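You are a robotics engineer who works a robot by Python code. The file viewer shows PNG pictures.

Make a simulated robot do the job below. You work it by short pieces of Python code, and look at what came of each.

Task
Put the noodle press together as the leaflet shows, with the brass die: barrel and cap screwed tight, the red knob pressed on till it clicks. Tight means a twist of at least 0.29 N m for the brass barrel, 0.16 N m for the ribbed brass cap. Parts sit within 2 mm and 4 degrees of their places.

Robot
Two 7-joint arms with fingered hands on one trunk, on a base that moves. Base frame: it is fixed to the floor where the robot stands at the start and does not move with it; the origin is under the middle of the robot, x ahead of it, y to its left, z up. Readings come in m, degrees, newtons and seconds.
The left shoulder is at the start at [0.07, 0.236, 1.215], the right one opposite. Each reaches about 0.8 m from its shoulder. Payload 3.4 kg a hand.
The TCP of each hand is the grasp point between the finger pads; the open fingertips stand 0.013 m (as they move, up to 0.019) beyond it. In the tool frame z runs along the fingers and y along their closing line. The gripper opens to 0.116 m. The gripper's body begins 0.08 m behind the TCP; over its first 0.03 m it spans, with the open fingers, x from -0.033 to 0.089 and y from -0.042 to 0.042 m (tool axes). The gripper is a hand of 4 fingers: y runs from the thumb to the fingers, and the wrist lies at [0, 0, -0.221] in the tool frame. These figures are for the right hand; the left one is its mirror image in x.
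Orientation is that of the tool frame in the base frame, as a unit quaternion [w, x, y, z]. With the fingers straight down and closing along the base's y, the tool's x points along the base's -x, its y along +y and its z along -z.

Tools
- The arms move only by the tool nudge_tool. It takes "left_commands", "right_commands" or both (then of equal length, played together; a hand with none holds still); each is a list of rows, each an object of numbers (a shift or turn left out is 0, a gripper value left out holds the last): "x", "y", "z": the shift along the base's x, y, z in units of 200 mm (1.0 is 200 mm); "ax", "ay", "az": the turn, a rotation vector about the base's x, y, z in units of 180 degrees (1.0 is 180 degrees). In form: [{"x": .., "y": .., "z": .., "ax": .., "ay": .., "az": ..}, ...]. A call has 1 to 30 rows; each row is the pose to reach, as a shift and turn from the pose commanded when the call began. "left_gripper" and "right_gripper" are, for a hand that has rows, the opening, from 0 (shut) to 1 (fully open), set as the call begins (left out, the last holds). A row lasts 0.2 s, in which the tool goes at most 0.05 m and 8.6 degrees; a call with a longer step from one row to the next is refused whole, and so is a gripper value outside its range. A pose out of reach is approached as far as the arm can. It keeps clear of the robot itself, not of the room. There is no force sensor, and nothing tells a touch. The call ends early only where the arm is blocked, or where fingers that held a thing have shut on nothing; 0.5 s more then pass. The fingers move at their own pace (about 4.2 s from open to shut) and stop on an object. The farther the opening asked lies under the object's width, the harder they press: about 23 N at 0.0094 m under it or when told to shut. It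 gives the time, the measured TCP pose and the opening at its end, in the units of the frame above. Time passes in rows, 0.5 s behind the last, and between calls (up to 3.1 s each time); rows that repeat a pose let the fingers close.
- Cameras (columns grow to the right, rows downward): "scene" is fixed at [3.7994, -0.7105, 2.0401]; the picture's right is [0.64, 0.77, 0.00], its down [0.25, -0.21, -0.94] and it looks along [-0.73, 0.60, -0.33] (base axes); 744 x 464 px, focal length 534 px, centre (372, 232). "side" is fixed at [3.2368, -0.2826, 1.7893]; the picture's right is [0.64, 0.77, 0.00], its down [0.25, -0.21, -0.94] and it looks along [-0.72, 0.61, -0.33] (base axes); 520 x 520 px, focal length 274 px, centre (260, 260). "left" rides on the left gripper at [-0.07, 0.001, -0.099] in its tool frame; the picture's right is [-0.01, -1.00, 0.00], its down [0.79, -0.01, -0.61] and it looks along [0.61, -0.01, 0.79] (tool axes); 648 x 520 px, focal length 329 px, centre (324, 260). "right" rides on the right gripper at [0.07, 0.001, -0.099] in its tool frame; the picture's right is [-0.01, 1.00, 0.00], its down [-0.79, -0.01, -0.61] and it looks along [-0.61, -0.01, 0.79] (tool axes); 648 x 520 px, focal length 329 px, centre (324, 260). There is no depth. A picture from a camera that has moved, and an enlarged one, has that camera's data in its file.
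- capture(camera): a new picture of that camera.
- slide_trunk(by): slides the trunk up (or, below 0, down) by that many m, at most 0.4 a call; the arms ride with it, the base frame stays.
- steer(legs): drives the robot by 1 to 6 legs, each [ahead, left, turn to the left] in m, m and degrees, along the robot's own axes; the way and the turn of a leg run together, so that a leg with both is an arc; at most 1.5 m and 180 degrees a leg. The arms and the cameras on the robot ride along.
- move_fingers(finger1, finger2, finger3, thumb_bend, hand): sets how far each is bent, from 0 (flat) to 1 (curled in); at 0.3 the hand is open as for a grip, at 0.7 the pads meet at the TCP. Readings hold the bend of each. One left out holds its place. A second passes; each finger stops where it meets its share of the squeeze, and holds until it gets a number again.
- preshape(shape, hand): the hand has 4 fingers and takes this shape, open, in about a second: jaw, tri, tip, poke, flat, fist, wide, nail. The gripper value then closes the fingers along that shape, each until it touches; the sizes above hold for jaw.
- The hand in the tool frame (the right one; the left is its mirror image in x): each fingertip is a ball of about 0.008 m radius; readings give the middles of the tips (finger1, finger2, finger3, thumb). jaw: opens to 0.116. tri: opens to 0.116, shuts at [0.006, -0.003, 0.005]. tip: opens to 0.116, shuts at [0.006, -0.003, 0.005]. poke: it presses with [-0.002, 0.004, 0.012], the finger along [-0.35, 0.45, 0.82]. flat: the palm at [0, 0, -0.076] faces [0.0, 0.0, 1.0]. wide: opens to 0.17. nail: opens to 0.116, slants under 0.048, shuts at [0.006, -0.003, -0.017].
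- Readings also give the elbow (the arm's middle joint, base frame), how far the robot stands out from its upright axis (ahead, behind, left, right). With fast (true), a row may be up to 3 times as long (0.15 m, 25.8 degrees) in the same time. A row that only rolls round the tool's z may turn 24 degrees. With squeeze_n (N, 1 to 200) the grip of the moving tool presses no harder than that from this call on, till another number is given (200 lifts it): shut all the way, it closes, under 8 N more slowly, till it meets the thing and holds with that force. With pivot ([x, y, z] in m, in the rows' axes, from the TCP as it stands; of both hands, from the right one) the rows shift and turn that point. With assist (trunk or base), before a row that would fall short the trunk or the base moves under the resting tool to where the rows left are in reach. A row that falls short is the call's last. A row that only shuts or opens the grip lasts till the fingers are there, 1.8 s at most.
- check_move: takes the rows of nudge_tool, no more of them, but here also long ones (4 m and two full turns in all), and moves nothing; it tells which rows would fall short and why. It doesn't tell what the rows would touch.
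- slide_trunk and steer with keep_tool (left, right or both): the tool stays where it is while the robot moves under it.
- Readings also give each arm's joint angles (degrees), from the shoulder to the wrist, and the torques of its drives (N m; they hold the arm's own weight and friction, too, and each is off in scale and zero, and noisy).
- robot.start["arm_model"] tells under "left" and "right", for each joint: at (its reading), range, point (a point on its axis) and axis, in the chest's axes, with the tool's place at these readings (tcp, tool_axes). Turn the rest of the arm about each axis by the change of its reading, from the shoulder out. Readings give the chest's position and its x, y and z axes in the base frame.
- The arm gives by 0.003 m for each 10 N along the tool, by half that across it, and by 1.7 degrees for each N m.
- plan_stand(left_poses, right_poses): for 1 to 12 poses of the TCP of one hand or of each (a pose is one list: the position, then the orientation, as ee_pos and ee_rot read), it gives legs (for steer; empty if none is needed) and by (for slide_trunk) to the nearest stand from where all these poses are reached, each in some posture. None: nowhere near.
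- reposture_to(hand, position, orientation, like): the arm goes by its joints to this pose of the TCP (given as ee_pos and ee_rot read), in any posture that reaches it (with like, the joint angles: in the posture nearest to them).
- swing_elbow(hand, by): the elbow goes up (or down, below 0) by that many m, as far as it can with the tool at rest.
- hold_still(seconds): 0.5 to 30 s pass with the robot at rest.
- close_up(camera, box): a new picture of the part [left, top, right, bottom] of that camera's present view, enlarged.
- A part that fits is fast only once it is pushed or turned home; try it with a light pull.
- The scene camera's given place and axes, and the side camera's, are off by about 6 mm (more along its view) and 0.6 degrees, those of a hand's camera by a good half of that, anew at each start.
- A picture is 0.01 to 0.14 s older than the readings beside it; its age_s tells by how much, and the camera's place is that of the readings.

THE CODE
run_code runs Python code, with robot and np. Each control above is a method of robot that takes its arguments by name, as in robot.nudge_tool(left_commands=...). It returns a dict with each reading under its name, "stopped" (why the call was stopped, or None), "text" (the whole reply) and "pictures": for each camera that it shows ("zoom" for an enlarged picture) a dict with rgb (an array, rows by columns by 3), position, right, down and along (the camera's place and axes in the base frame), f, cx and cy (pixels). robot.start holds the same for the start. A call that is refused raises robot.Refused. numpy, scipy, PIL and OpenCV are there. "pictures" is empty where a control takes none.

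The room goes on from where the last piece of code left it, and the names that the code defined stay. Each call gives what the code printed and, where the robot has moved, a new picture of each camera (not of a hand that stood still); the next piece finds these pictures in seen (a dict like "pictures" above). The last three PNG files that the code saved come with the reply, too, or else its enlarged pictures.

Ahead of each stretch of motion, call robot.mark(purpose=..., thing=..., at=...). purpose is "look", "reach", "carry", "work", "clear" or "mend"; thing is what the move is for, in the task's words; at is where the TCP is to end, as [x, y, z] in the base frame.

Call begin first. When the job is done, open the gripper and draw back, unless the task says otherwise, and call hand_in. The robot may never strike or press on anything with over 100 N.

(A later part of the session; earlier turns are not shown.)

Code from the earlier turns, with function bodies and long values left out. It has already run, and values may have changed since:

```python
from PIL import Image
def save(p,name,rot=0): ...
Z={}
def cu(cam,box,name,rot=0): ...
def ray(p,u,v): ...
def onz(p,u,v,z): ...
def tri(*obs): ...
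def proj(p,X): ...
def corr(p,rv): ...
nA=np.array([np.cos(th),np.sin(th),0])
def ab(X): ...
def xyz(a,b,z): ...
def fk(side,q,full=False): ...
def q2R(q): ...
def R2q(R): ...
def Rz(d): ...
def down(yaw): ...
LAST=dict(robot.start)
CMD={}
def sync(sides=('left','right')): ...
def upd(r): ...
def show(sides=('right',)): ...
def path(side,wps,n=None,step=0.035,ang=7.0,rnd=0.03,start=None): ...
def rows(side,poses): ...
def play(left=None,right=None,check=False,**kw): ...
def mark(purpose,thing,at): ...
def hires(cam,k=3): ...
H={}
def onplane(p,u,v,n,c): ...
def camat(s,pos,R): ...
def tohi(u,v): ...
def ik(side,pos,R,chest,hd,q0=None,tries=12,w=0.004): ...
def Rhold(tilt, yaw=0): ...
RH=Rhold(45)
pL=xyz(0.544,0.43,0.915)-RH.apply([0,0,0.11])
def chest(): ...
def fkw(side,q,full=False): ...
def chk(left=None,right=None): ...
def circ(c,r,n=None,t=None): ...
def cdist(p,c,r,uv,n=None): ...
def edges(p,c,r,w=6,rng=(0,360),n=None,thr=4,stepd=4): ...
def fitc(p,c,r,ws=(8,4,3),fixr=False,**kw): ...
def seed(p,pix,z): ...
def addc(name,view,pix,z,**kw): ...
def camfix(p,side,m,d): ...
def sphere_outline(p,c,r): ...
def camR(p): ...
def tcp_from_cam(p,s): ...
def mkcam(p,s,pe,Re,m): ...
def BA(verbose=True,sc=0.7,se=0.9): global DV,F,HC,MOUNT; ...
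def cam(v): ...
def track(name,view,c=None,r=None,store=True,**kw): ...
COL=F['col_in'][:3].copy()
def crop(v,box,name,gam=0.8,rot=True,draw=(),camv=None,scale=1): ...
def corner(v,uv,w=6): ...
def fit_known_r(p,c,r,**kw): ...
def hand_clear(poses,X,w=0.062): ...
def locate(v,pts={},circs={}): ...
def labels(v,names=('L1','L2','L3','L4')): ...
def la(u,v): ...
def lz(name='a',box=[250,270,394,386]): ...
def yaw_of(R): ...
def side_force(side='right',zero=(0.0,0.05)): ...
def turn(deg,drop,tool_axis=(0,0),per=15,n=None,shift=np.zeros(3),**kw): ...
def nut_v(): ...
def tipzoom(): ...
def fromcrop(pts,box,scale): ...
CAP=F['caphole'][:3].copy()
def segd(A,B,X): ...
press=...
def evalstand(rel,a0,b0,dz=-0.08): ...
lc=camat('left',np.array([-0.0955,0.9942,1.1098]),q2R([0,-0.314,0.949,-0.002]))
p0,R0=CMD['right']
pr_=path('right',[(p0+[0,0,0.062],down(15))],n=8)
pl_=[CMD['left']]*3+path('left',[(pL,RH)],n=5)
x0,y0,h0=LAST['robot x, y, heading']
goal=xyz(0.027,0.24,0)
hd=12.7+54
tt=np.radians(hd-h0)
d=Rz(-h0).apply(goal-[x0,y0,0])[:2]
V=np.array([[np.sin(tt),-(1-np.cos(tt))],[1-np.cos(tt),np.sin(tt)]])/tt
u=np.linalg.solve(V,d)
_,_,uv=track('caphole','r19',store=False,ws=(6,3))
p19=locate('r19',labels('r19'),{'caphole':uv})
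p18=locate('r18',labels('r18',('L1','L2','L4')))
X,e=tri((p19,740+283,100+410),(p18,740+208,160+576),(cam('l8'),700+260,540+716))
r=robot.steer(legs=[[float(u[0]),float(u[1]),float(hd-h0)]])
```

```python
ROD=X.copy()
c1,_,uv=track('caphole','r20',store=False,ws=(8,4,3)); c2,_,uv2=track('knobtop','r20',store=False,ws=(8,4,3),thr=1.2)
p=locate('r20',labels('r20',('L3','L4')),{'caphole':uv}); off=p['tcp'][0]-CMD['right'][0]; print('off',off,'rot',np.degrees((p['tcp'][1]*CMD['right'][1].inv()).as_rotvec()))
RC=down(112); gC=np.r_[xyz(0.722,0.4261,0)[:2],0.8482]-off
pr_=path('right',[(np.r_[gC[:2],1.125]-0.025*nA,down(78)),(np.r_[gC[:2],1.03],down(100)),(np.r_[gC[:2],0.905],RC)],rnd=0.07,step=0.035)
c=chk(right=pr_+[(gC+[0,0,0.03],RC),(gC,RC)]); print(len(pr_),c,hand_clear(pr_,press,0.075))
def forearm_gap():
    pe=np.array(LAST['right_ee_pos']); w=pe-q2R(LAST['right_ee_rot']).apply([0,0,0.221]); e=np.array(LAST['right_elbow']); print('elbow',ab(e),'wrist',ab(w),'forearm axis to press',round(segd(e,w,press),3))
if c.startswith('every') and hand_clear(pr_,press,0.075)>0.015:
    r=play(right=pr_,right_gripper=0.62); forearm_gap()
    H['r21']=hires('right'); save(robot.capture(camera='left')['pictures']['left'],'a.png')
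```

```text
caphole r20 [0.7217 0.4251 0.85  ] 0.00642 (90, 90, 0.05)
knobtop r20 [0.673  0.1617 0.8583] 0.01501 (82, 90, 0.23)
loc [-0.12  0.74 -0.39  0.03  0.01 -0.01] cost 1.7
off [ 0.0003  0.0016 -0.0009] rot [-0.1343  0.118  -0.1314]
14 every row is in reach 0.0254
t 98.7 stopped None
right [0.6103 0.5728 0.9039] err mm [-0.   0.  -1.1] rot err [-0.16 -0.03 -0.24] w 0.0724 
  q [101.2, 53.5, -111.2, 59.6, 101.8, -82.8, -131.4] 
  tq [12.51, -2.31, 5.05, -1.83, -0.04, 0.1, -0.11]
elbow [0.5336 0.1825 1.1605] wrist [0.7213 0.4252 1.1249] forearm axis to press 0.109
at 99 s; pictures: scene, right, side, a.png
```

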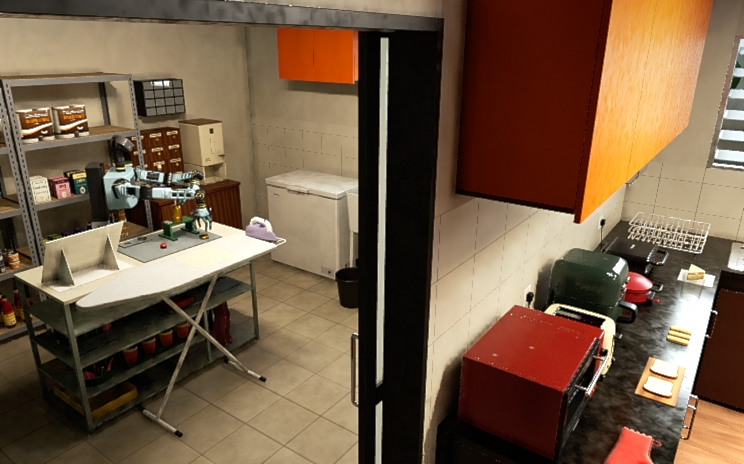

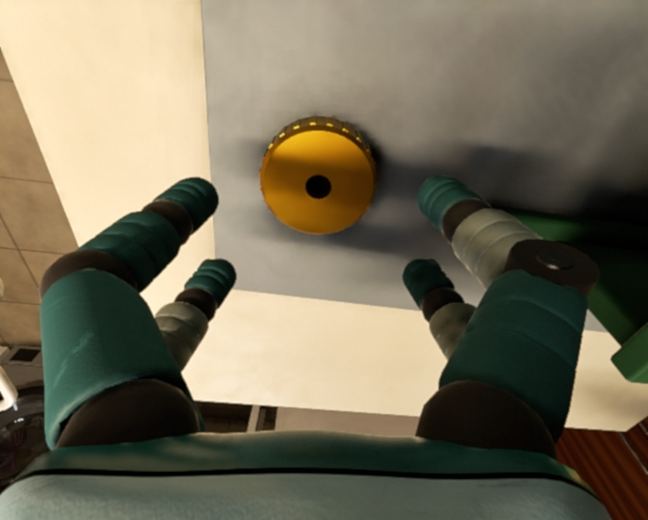

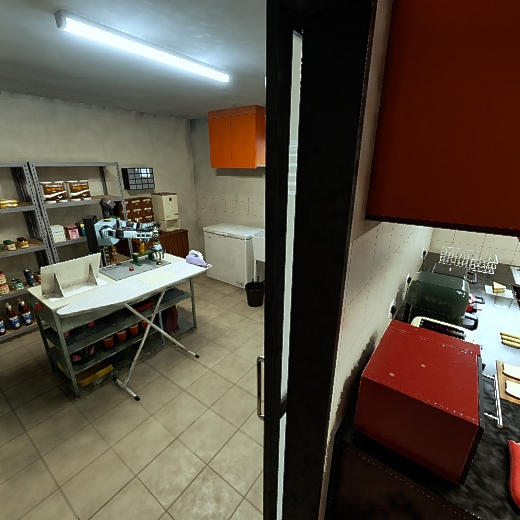

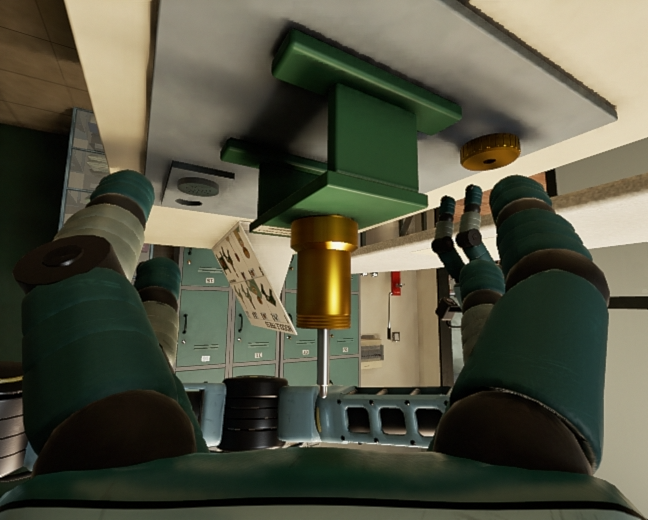

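```python
c1,rh,_=track('caphole','r21',store=False,ws=(10,4,3)); p=cam('r21'); pe,Re=p['tcp']
c,rr=seed(p,[(262*3,185*3),(318*3,130*3),(375*3,185*3),(318*3,234*3)],0.85); c2,rtop,_,st=fitc(p,c,rr,ws=(5,3)); print(ab(c2),rtop,st, Re.inv().apply(c1-pe))
g=CMD['right'][0]+np.r_[(c1-pe)[:2],0.8478-pe[2]]; print(ab(g))
r=play(right=path('right',[(g,RC)],n=5)); forearm_gap()
r=play(right=[CMD['right']],right_gripper=0.0,squeeze_n=8); print(LAST['right_fingertips'])
H['r22']=hires('right'); p=cam('r22'); pe,Re=p['tcp']
ch,st=fit_known_r(p,c1,rh,ws=(12,4,3)); print('hole in tool',Re.inv().apply(ch-pe),st)
ch,st=fit_known_r(p,ch,rtop,ws=(6,4,3)); print('top in tool',Re.inv().apply(ch-pe),st)
cu('scene',[170,200,230,250],'s')
```

```text
caphole r21 [0.7227 0.4254 0.85  ] 0.00675 (90, 90, 0.09)
[0.7228 0.4259 0.85  ] 0.028421694844414265 (52, 77, 0.5) [ 0.     -0.0011  0.0544]
[0.7224 0.4246 0.8483]
t 100.1 stopped None
right [0.6124 0.5749 0.8463] err mm [ 1.   1.9 -2. ] rot err [-0.16 -0.03 -0.24] w 0.0724 
  q [95.2, 51.6, -113.5, 56.6, 103.6, -75.6, -132.8] 
  tq [12.63, -0.56, 4.67, -1.86, -0.1, 0.1, -0.06]
elbow [0.5329 0.1947 1.1375] wrist [0.7238 0.4268 1.0673] forearm axis to press 0.094
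t 102.8 stopped None
right [0.6126 0.5742 0.8468] err mm [ 1.2  1.2 -1.5] rot err [-0.16 -0.03 -0.24] w 0.0443 
  q [95.4, 51.9, -113.5, 57.0, 103.4, -75.6, -132.7] 
  tq [14.56, -0.77, 5.03, -2.07, -0.04, -0.05, -0.06]
[[0.0187, 0.0317, 0.0042], [-0.0187, 0.031, 0.0043], [-0.0188, -0.0289, 0.0054], [0.0182, -0.0295, 0.0041]]
hole in tool [ 0.0003  0.0008 -0.0037] (90, 90, 0.07)
top in tool [-0.0011  0.0007 -0.0019] (82, 83, 0.33)
at 103 s; pictures: scene, right, side, s.png
```

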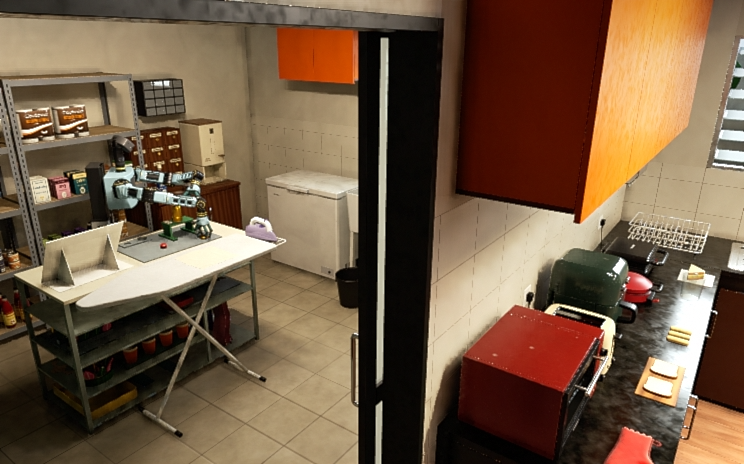

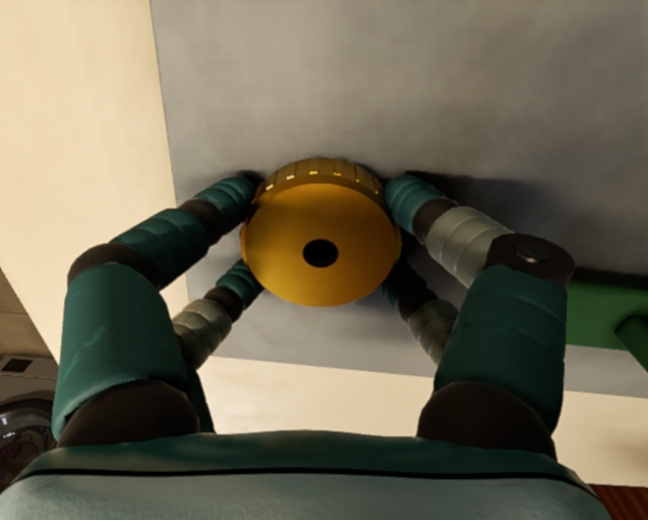

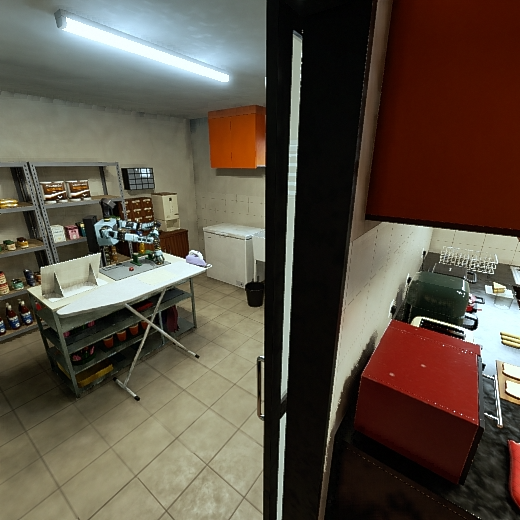

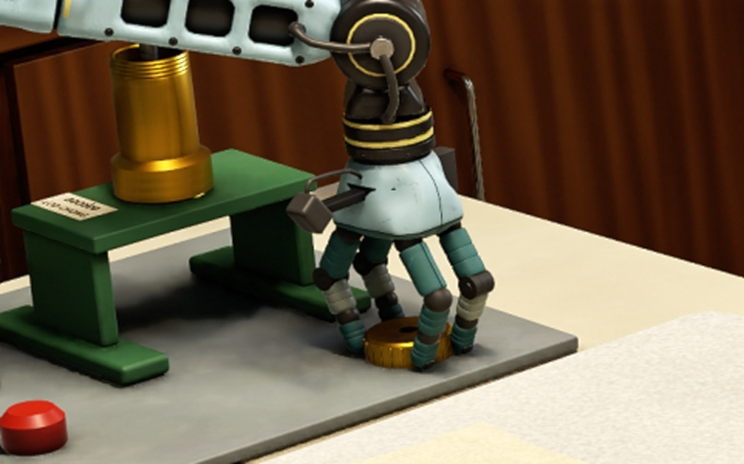

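```python
RS2=down(174); ct=np.array([-0.0004,0.0007,0])
hov=np.r_[ROD[:2],1.121]-RS2.apply(ct)-[0.0005,0.0012,-0.001]
p0=CMD['right'][0]
pr_=path('right',[(np.r_[p0[:2],0.93],down(118)),(np.r_[p0[:2],1.09],down(140)),(np.r_[0.7*p0[:2]+0.3*hov[:2],1.14],down(153)),(np.r_[hov[:2],1.138],down(173)),(hov,RS2)],rnd=0.03,step=0.032)
c=chk(right=pr_); print(len(pr_),c); print(np.array([ab(x[0]) for x in pr_[-6:]]))
if c.startswith('every'):
    mark('carry','ribbed brass cap',np.r_[hov[:2],1.045])
    r=play(right=pr_); print(LAST['right_fingertips'])
    H['r23']=hires('right'); crop('r23',[640,400,1280,1000],'b',gam=0.7)
    lz('a',[250,330,394,446]); cu('scene',[150,175,210,225],'s')
```

```text
17 every row is in reach
[[0.6486 0.3992 1.1393]
 [0.6204 0.3895 1.1392]
 [0.5921 0.3798 1.1388]
 [0.5642 0.3702 1.1379]
 [0.5465 0.3641 1.1309]
 [0.5421 0.3626 1.122 ]]
t 107.4 stopped None
right [0.4495 0.4725 1.1219] err mm [ 0.4 -0.4 -0.1] rot err [-0.13 -0.22  0.04] w 0.0442 
  q [131.6, 69.5, -100.4, 103.3, 111.3, -114.2, -160.7] 
  tq [8.34, -5.84, 5.55, -2.64, -0.08, 0.11, -0.16]
[[0.0187, 0.0317, 0.0042], [-0.0187, 0.031, 0.0043], [-0.0188, -0.0289, 0.0054], [0.0182, -0.0295, 0.0041]]
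at 107 s; pictures: scene, right, side, b.png, a.png, s.png
```

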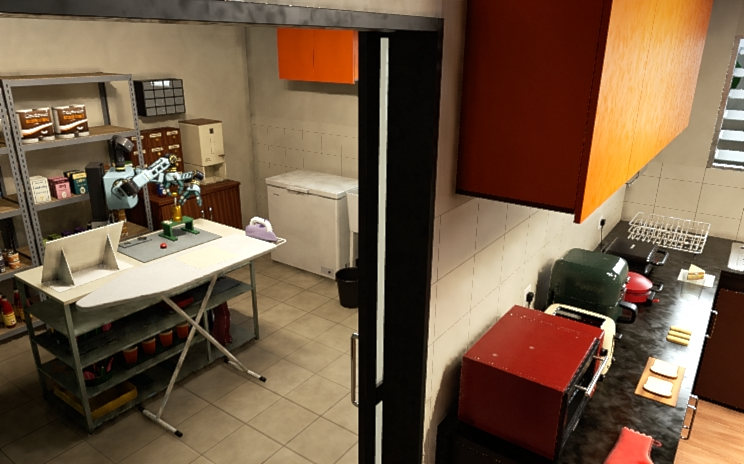

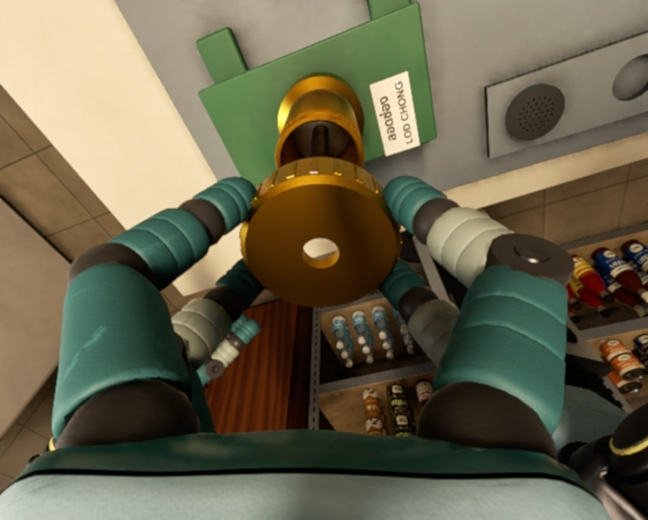

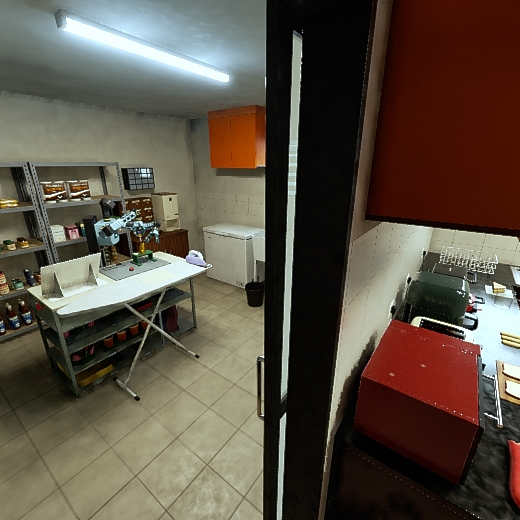

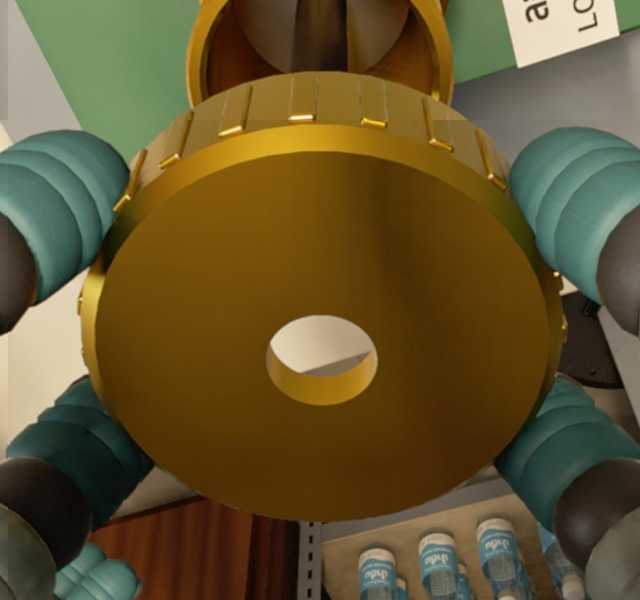

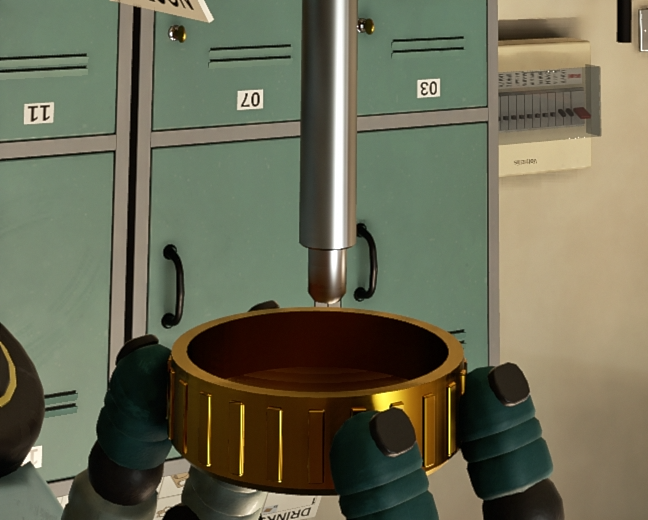

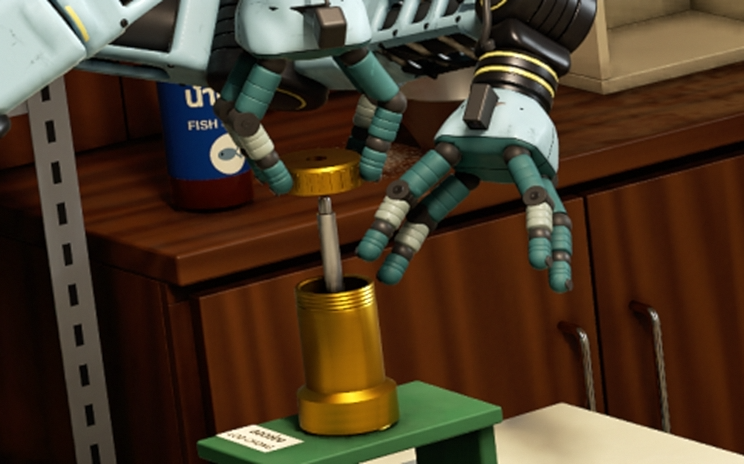

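```python
p=locate('r23',labels('r23')); pe,Re=p['tcp']; print('tcp',ab(pe),'cmd',ab(CMD['right'][0]))
ch,rr,_,st=fitc(p,pe+Re.apply([-0.0004,0.0007,-0.0028]),0.00675,ws=(6,3)); print('hole',ab(ch),rr,st,Re.inv().apply(ch-pe))
c2,rr,uv,st=fitc(p,np.r_[COL[:2],0.958],0.0333,ws=(5,3),rng=(-110,75),thr=1.5); print('nut',ab(c2),rr,st)
c3,rr,uv,st=fitc(p,np.r_[COL[:2],1.034],0.0235,ws=(4,3),rng=(-100,65),thr=1.5); print('rim',ab(c3),rr,st)
def zcam(name):
    H['lz']=Z[name]; Z[name]['ee']=(np.array(LAST['left_ee_pos']),q2R(LAST['left_ee_rot'])); return cam('lz')
L=zcam('a'); hn=np.array(L['along'])*[1,1,0]; hn/=np.linalg.norm(hn)
A_=onplane(L,327.3,300,hn,ROD@hn); B_=onplane(L,318,350,hn,ROD@hn); print('left: cap-rod',ab(B_-A_),'dir',ab(L['right']))
print('right: cap-rod',ab(ch-ROD),'along left-right',(ch-ROD)@L['right'],'along right-right',(ch-ROD)@p['right'],ab(p['right']))
```

```text
loc [-0.81  0.57 -0.09  0.03  0.03 -0.01] cost 1.4
tcp [0.5412 0.3629 1.122 ] cmd [0.5421 0.3626 1.122 ]
hole [0.5406 0.3623 1.1248] 0.00695461919090433 (89, 90, 0.15) [-0.0004  0.0008 -0.0028]
nut [0.5426 0.3631 0.958 ] 0.03341458516422095 (47, 47, 0.14)
rim [0.5421 0.3633 1.034 ] 0.02368507194232417 (42, 42, 0.13)
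left: cap-rod [-0.0016 -0.0009  0.0098] dir [ 0.8678  0.4968 -0.0078]
right: cap-rod [-0.0016 -0.0008  0.0277] along left-right -0.0020250852591350526 along right-right 0.0012142009621830606 [-0.3276 -0.9448 -0.003 ]
at 107 s; pictures: none, as the robot has not moved
```

```python
p0=CMD['right'][0]; d=xyz(0.0017,0.0009,0)
pr_=[(p0+d*f-[0,0,z],RS2) for f,z in((0.6,0.004),(1,0.012),(1,0.020),(1,0.027),(1,0.033),(1,0.039),(1,0.048),(1,0.058),(1,0.066))]
r=play(right=pr_); print(LAST['right_fingertips'],side_force())
H['r24']=hires('right'); crop('r24',[640,300,1280,1200],'b',gam=0.7,scale=0.7)
lz('a',[250,290,394,406])
```

```text
t 109.8 stopped None
right [0.4502 0.4745 1.053 ] err mm [-0.4  0.3 -3. ] rot err [-0.01 -0.23  0.04] w 0.044 
  q [128.1, 74.7, -106.4, 110.8, 106.4, -105.6, -160.9] 
  tq [8.82, -5.66, 6.04, -2.35, -0.02, 0.06, -0.14]
[[0.0189, 0.031, 0.0055], [-0.0187, 0.031, 0.0043], [-0.0188, -0.0289, 0.0054], [0.0182, -0.0295, 0.0041]] [0.0811 0.0652 0.    ]
at 110 s; pictures: scene, right, side, b.png, a.png
```

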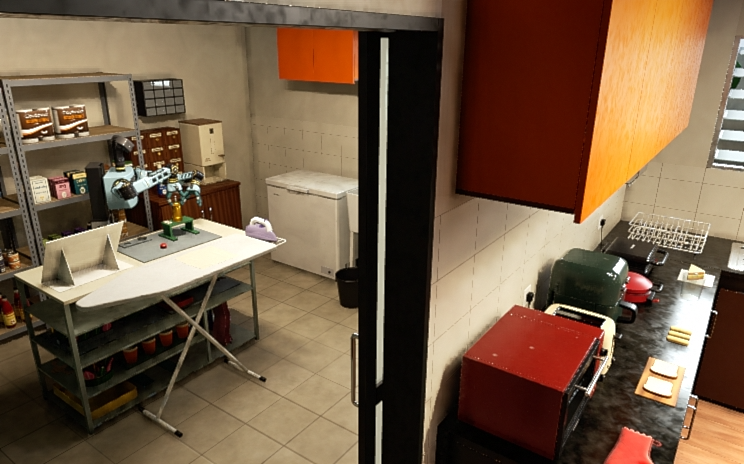

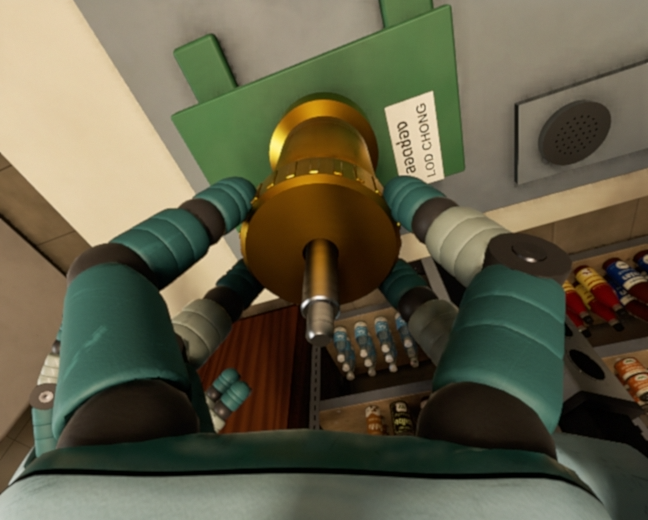

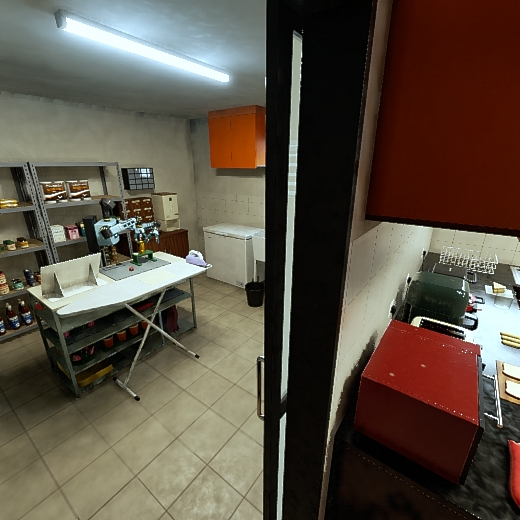

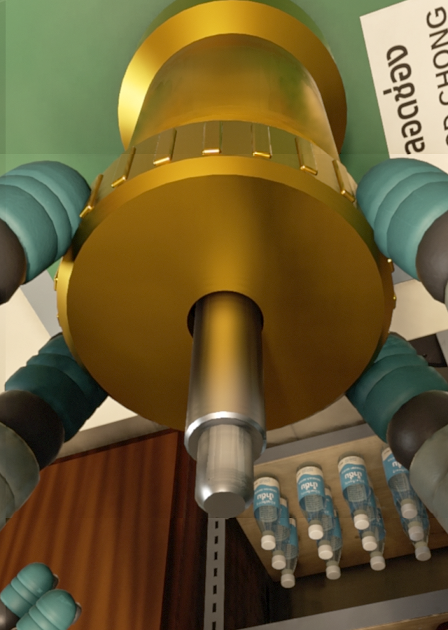

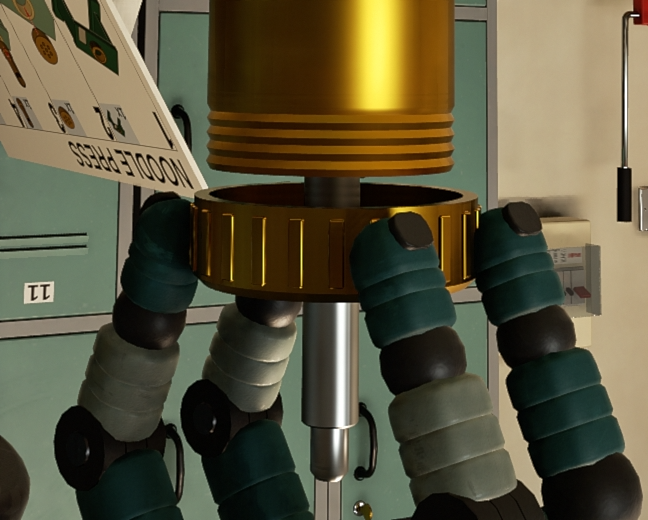

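```python
p=locate('r24',labels('r24',('L1','L3','L4'))); pe,Re=p['tcp']
ch=pe+Re.apply([-0.0004,0.0008,0.015]); e=np.r_[(ch-xyz(0.5422,0.3632,0))[:2],0]; print('cap off',ab(e),'along left dir',e@L['right'])
lr=np.array(L['right'])*[1,1,0]; e=e+lr*0.7*(0.0013-e@lr); print(ab(e))
p0=CMD['right'][0]
pr_=[(p0-e*f-[0,0,z],RS2) for f,z in((0.7,0.002),(1,0.005),(1,0.008),(1,0.0102))]
r=play(right=pr_); print(LAST['right_fingertips'],side_force())
lz('a',[250,290,394,406])
```

```text
loc [-0.63 -0.18  0.5  -0.02  0.02 -0.03] cost 1.2
cap off [0.0007 0.0006 0.    ] along left dir 0.0009111487863388052
[0.001  0.0007 0.    ]
t 110.9 stopped None
right [0.4501 0.4747 1.0454] err mm [ 0.3  1.4 -0.4] rot err [-0.13 -0.22  0.04] w 0.044 
  q [127.2, 75.4, -106.7, 111.9, 105.6, -104.6, -160.6] 
  tq [8.75, -5.6, 6.44, -2.18, -0.05, 0.0, -0.04]
[[0.0189, 0.031, 0.0055], [-0.0187, 0.031, 0.0043], [-0.0188, -0.0289, 0.0054], [0.0182, -0.0295, 0.0041]] [ 0.2791 -0.1661  0.    ]
at 111 s; pictures: scene, right, side, a.png
```

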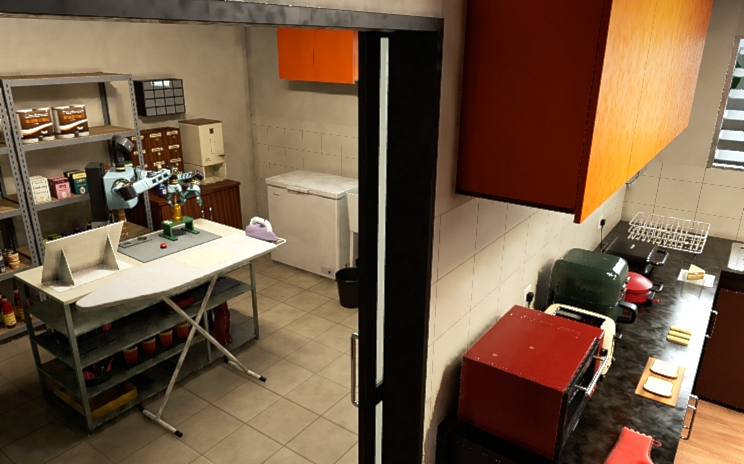

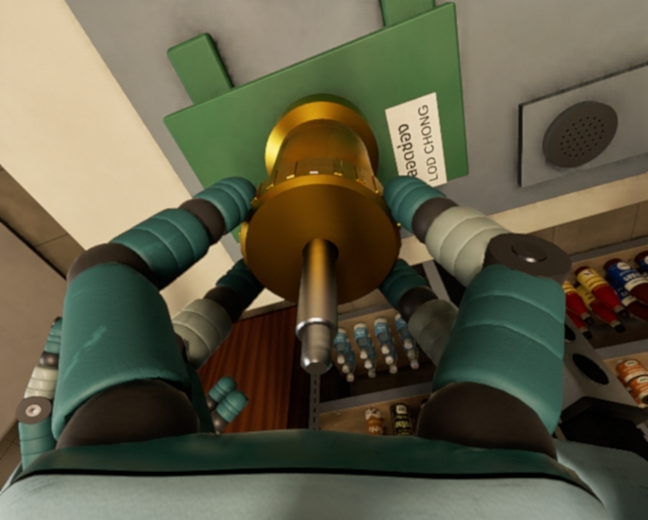

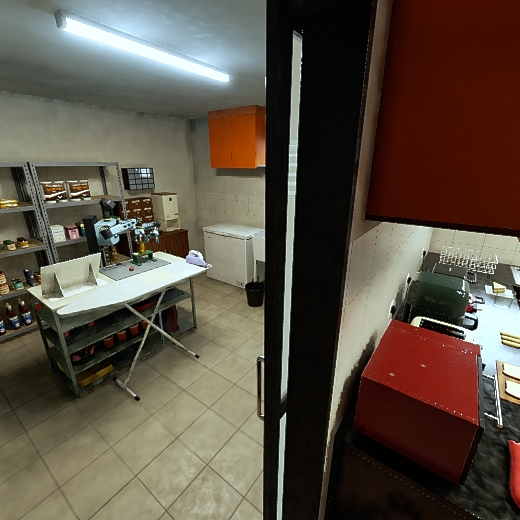

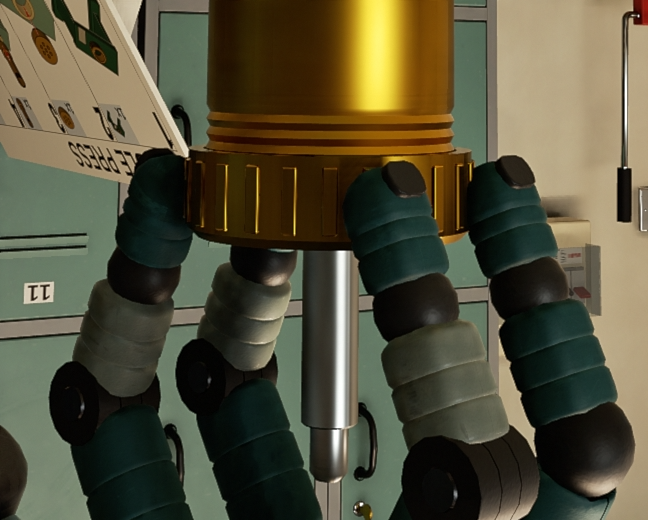

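```python
def cap_v():
    p=robot.close_up(camera='left',box=[250,290,394,406])['pictures']['zoom']; g=np.asarray(p['rgb']).astype(float)[170:290,325:350,2].mean(1); d=np.diff(g); i=np.argmax(d); j=np.arange(max(i-2,0),i+3); w=np.maximum(d[j],0)
    return round(171+float((w*j).sum()/w.sum()),2)
v0=cap_v(); print(v0)
p0=CMD['right'][0]
r=play(right=[(p0-[0,0,z],RS2) for z in(0.0015,0.003)]); v1=cap_v(); print(v1,(v0-v1)/5.2,side_force())
lz('a',[250,290,394,406])
```

```text
250.64
t 111.6 stopped None
right [0.45   0.4747 1.0449] err mm [0.2 1.4 2.1] rot err [-0.13 -0.34  0.04] w 0.044 
  q [127.0, 75.4, -106.7, 111.9, 105.4, -104.4, -160.7] 
  tq [6.02, -5.46, 4.49, -1.52, 0.15, 0.32, -0.08]
249.25 0.2673076923076897 [-0.9605  1.0266  0.    ]
at 112 s; pictures: scene, side, a.png
```

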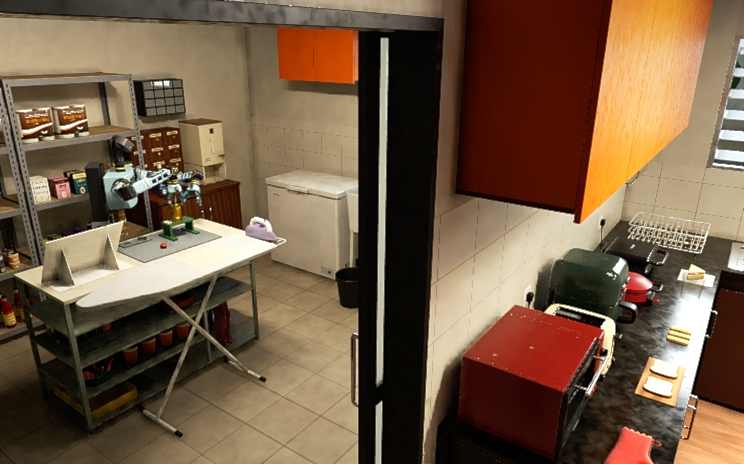

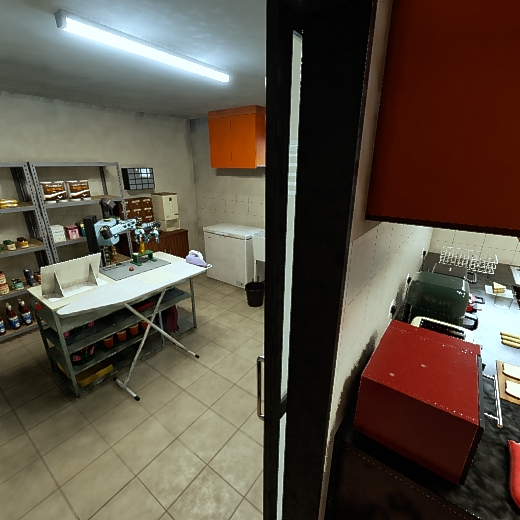

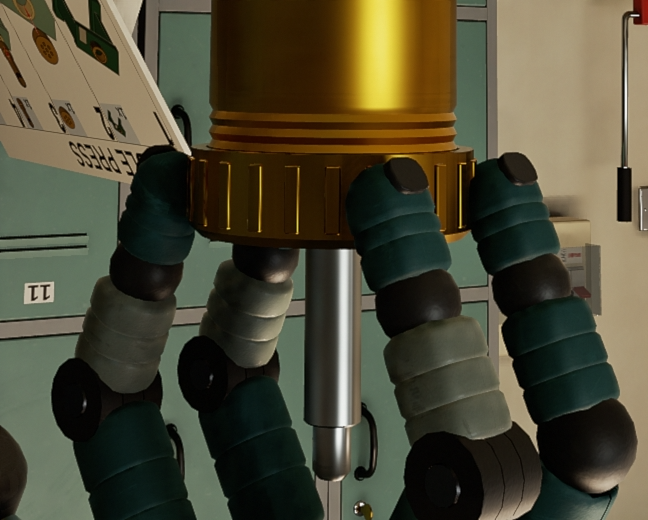

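```python
mark('work','ribbed brass cap',CMD['right'][0]-[0,0,0.002])
r=turn(180,0.0008,(-0.0004,0.0007),shift=-side_force()*0.00005); v2=cap_v(); print('cap',v2,(v1-v2)/5.2)
if LAST['right_joint torques'][6]<0.08 and not r['stopped']:
    r=turn(144,0.0011,(-0.0004,0.0007),shift=-side_force()*0.00005); v2=cap_v(); print('cap',v2,(v1-v2)/5.2)
lz('a',[250,290,394,406])
```

```text
t 114.7 stopped None
right [0.45   0.4725 1.0426] err mm [1.1 0.6 0.6] rot err [ 0.24  0.22 -0.19] w 0.0446 
  q [131.7, 75.6, -112.3, 112.1, 106.3, -102.9, 19.0] 
  tq [7.46, -4.7, 4.49, -2.26, -0.34, 0.07, -0.08]
  side force [1.5 0.4 0. ]  left tq [11.45, -1.06, 3.41, 2.55, 0.58, -0.52, 0.01]
cap 240.76 1.6326923076923094
t 117.4 stopped None
right [0.4489 0.4738 1.0424] err mm [-0.4  0.4  1.5] rot err [ 0.22  0.06 -0.34] w 0.0441 
  q [133.6, 75.3, -114.7, 112.2, 106.4, -102.1, 162.9] 
  tq [7.69, -5.12, 5.19, -2.18, -0.47, 0.2, -0.05]
  side force [2.  1.1 0. ]  left tq [11.57, -1.61, 3.38, 2.52, 0.55, -0.56, 0.04]
cap 234.61 2.8153846153846125
at 117 s; pictures: scene, right, side, a.png
```

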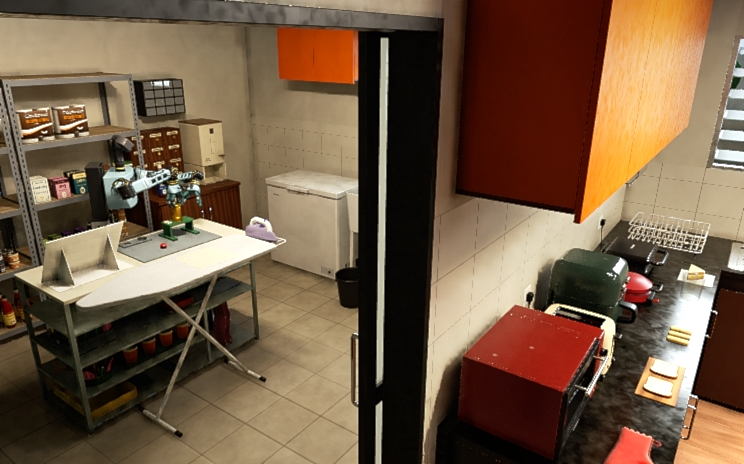

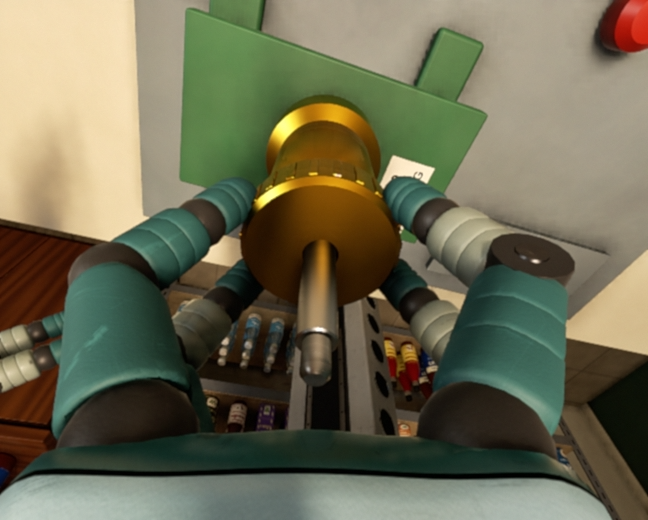

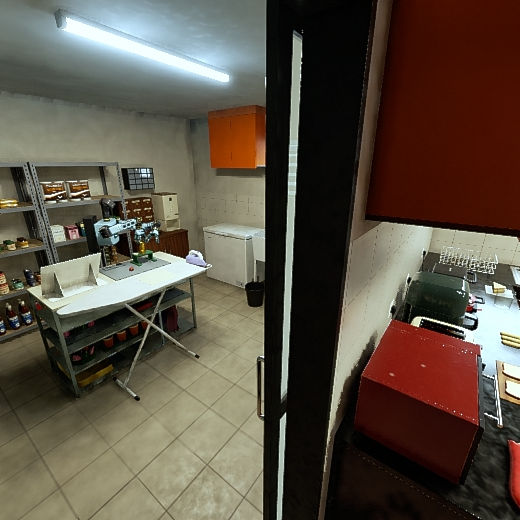

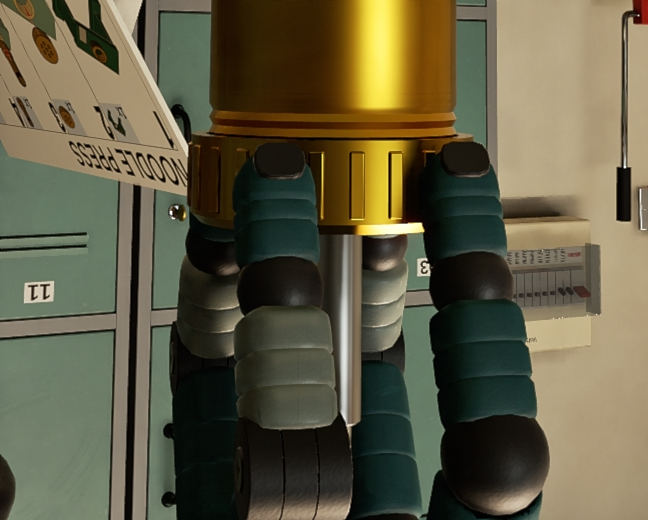

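```python
mark('reach','ribbed brass cap',CMD['right'][0])
r=play(right=[CMD['right']],right_gripper=0.55)
r=turn(-324,-0.0015,(-0.0004,0.0007),per=22)
mark('work','ribbed brass cap',CMD['right'][0]-[0,0,0.003])
r=play(right=[CMD['right']],right_gripper=0.0,squeeze_n=8); print(LAST['right_fingertips'],cap_v())
for k,dg in enumerate((108,108,108)):
    r=turn(dg,0.003*dg/360+(0.0005 if k==0 else 0),(-0.0002,0.0004),per=15.5,shift=-side_force()*0.00005); v2=cap_v(); print('cap',v2,(v1-v2)/5.2)
    if LAST['right_joint torques'][6]>0.08 or r['stopped']: break
lz('a',[250,290,394,406])
```

```text
t 118.5 stopped None
right [0.4504 0.4751 1.038 ] err mm [ 1.1  1.7 -2.9] rot err [ 0.16  0.28 -0.09] w 0.064 
  q [133.4, 75.2, -114.7, 112.1, 106.4, -101.9, 162.8] 
  tq [7.48, -5.61, 5.3, -2.28, -0.03, 0.02, -0.13]
t 122.1 stopped None
right [0.4513 0.4742 1.0418] err mm [ 1.5  1.  -0.6] rot err [-0.01 -0.11  0.04] w 0.0639 
  q [124.7, 75.8, -104.6, 112.0, 104.8, -104.5, -160.7] 
  tq [7.3, -5.1, 5.47, -2.0, 0.02, -0.02, -0.13]
  side force [-0.  -0.3  0. ]  left tq [11.57, -1.11, 3.43, 2.49, 0.59, -0.53, 0.0]
t 123.5 stopped None
right [0.4513 0.4739 1.0414] err mm [ 1.5  0.7 -1. ] rot err [-0.   -0.   -0.07] w 0.0449 
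  q [124.7, 75.8, -104.7, 112.0, 104.9, -104.5, -160.6] 
  tq [7.76, -5.47, 5.81, -2.22, -0.06, 0.26, -0.11]
[[0.0193, 0.0312, 0.0053], [-0.0185, 0.0316, 0.0053], [-0.0193, -0.0305, 0.0047], [0.0177, -0.0306, 0.0049]] 235.6
t 125.5 stopped None
right [0.4503 0.4729 1.0405] err mm [ 0.5  0.5 -0.5] rot err [-0.06  0.1  -0.08] w 0.0448 
  q [128.6, 75.9, -109.1, 112.4, 105.6, -103.5, -52.8] 
  tq [7.78, -5.1, 5.96, -2.13, -0.12, 0.56, -0.02]
  side force [0.  2.4 0. ]  left tq [11.52, -0.62, 3.36, 2.69, 0.59, -0.52, 0.04]
cap 173.89 14.492307692307694
t 127.5 stopped None
right [0.4478 0.4729 1.0391] err mm [-1.3  0.4 -1. ] rot err [-0.13  0.3   0.06] w 0.0453 
  q [132.1, 75.5, -113.3, 112.5, 106.2, -102.4, 55.1] 
  tq [6.73, -5.12, 5.29, -1.98, -0.1, 0.22, -0.05]
  side force [0.3 0.9 0. ]  left tq [11.42, -0.65, 3.43, 2.51, 0.59, -0.52, 0.02]
cap 225.7 4.528846153846156
t 129.5 stopped None
right [0.4508 0.475  1.0397] err mm [1.3 1.9 0.5] rot err [0.08 0.14 0.02] w 0.0453 
  q [135.3, 75.2, -117.1, 112.4, 106.6, -101.3, 162.5] 
  tq [7.76, -6.56, 5.8, -2.01, -0.06, 0.37, -0.03]
  side force [-0.   1.5  0. ]  left tq [11.43, -0.61, 3.41, 2.66, 0.59, -0.53, 0.02]
cap 205.85 8.346153846153847
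at 130 s; pictures: scene, right, side, a.png
```

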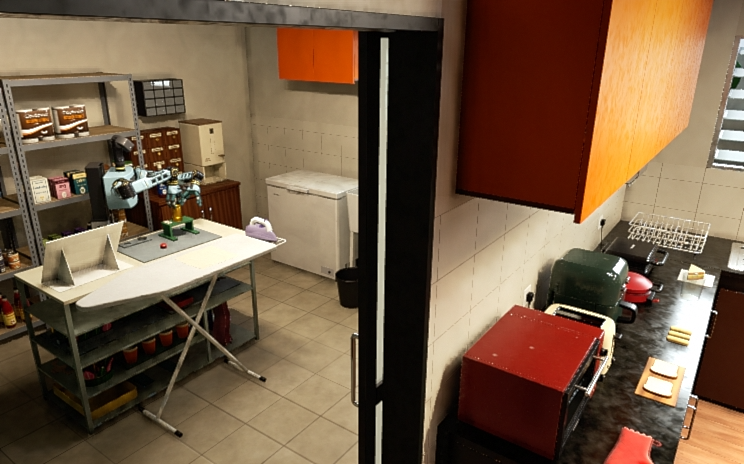

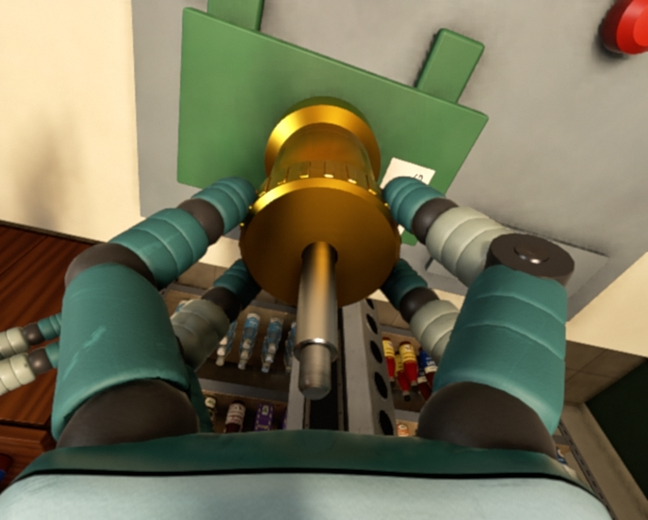

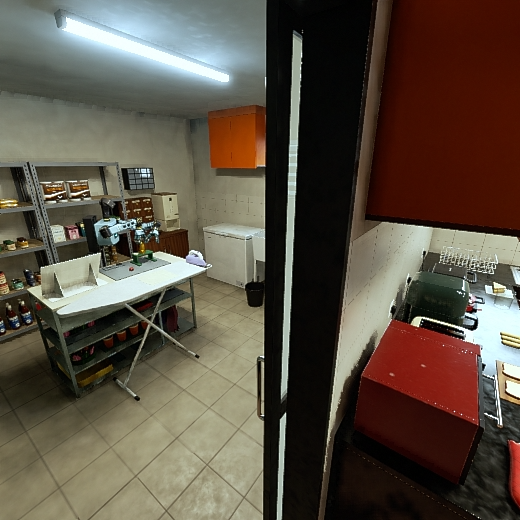

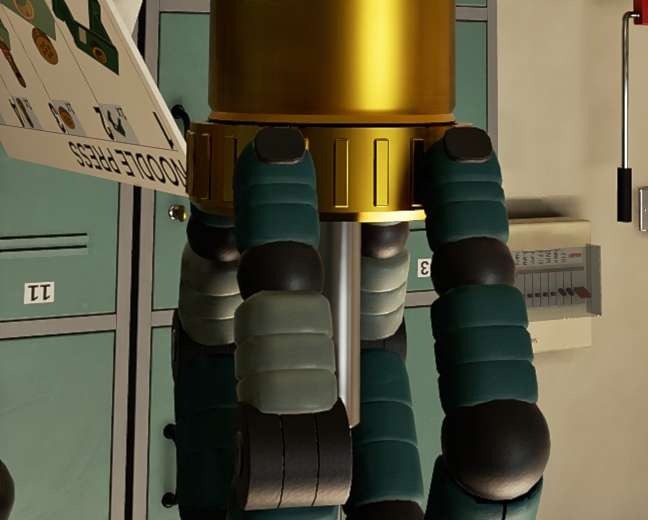

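```python
fr0=np.asarray(robot.close_up(camera='left',box=[210,20,480,250])['pictures']['zoom']['rgb']).astype(np.uint8)
mark('reach','ribbed brass cap',CMD['right'][0])
r=play(right=[CMD['right']],right_gripper=0.55)
r=turn(-324,-0.0008,(-0.0002,0.0004),per=22)
mark('work','ribbed brass cap',CMD['right'][0]-[0,0,0.002])
r=play(right=[CMD['right']],right_gripper=0.0,squeeze_n=6); print(LAST['right_fingertips'])
tot=0
for k,dg in enumerate((70,60,55,50,45,44)):
    r=turn(dg,0.003*dg/360+(0.0005 if k==0 else 0),(-0.0002,0.0004),per=15.5,shift=-side_force()*0.00005); tot+=dg
    if LAST['right_joint torques'][6]>0.08 or r['stopped']: break
print(tot)
lz('a',[250,290,394,406])
fr1=np.asarray(robot.close_up(camera='left',box=[210,20,480,250])['pictures']['zoom']['rgb']).astype(np.uint8)
Image.fromarray((fr0//2+fr1//2)).save('b.png')
```

```text
t 130.5 stopped None
right [0.4506 0.4755 1.0398] err mm [1.1 2.4 0.6] rot err [0.16 0.28 0.27] w 0.0637 
  q [135.3, 75.2, -117.1, 112.5, 106.6, -101.3, 162.4] 
  tq [8.04, -5.57, 5.65, -2.13, -0.04, 0.04, -0.11]
t 134.1 stopped None
right [0.4514 0.4736 1.0401] err mm [1.6 0.6 0.1] rot err [ 0.23 -0.01 -0.07] w 0.0635 
  q [127.7, 76.1, -108.3, 112.6, 105.2, -103.4, -160.7] 
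  tq [8.04, -4.43, 5.33, -1.74, 0.01, 0.07, -0.13]
  side force [-0.1  0.1  0. ]  left tq [11.42, -1.37, 3.35, 2.22, 0.57, -0.52, 0.0]
t 135.4 stopped None
right [0.4517 0.4735 1.0399] err mm [ 1.9  0.5 -0.1] rot err [ 0.11 -0.01 -0.42] w 0.0468 
  q [127.8, 76.1, -108.3, 112.6, 105.1, -103.4, -160.6] 
  tq [7.29, -5.0, 5.52, -2.11, -0.07, 0.07, -0.09]
[[0.0192, 0.0324, 0.0052], [-0.019, 0.0339, 0.006], [-0.0189, -0.0315, 0.0038], [0.0188, -0.0307, 0.0038]]
t 137.0 stopped None
right [0.4498 0.4719 1.0374] err mm [-0.1 -0.6 -1.5] rot err [ 0.09 -0.07  0.22] w 0.0466 
  q [129.0, 76.1, -109.8, 112.7, 105.2, -103.1, -91.0] 
  tq [7.49, -5.89, 5.09, -1.89, 0.02, 0.47, -0.07]
  side force [-0.5  1.8  0. ]  left tq [11.76, -1.64, 3.44, 2.33, 0.59, -0.52, 0.0]
t 138.5 stopped None
right [0.4493 0.4727 1.0387] err mm [-0.4  0.6  0.3] rot err [-0.17 -0.19 -0.21] w 0.0466 
  q [130.7, 75.8, -111.8, 112.8, 105.6, -102.8, -30.8] 
  tq [7.73, -5.86, 5.03, -2.18, -0.1, 0.29, -0.06]
  side force [0.2 1.2 0. ]  left tq [11.79, -1.55, 3.41, 2.41, 0.53, -0.53, 0.0]
t 139.8 stopped None
right [0.4489 0.4731 1.0383] err mm [-0.3  1.   0.3] rot err [-0.32  0.26 -0.14] w 0.0466 
  q [128.6, 76.0, -109.6, 112.5, 105.5, -103.2, 24.2] 
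  tq [6.74, -4.21, 5.1, -2.21, -0.36, -0.24, -0.05]
  side force [ 1.9 -0.9  0. ]  left tq [11.88, -1.61, 3.41, 2.19, 0.58, -0.52, -0.01]
t 141.1 stopped None
right [0.4487 0.4725 1.0371] err mm [-0.3  0.  -0.4] rot err [ 0.1  -0.06  0.17] w 0.0462 
  q [129.9, 75.9, -111.2, 112.9, 105.4, -102.4, 74.1] 
  tq [6.42, -4.76, 5.32, -1.76, -0.01, 0.24, 0.07]
  side force [-0.1  0.8  0. ]  left tq [11.53, -0.87, 3.44, 2.47, 0.59, -0.52, 0.0]
t 142.2 stopped None
right [0.4508 0.4742 1.0372] err mm [1.7 1.4 0. ] rot err [0.02 0.16 1.21] w 0.0456 
  q [131.7, 75.7, -113.2, 112.9, 105.8, -102.0, 117.9] 
  tq [6.99, -4.55, 5.57, -2.29, 0.18, -0.09, 0.58]
  side force [-0.7 -0.8  0. ]  left tq [11.39, -0.73, 3.39, 2.65, 0.59, -0.53, 0.03]
280
at 142 s; pictures: scene, right, side, a.png, b.png
```

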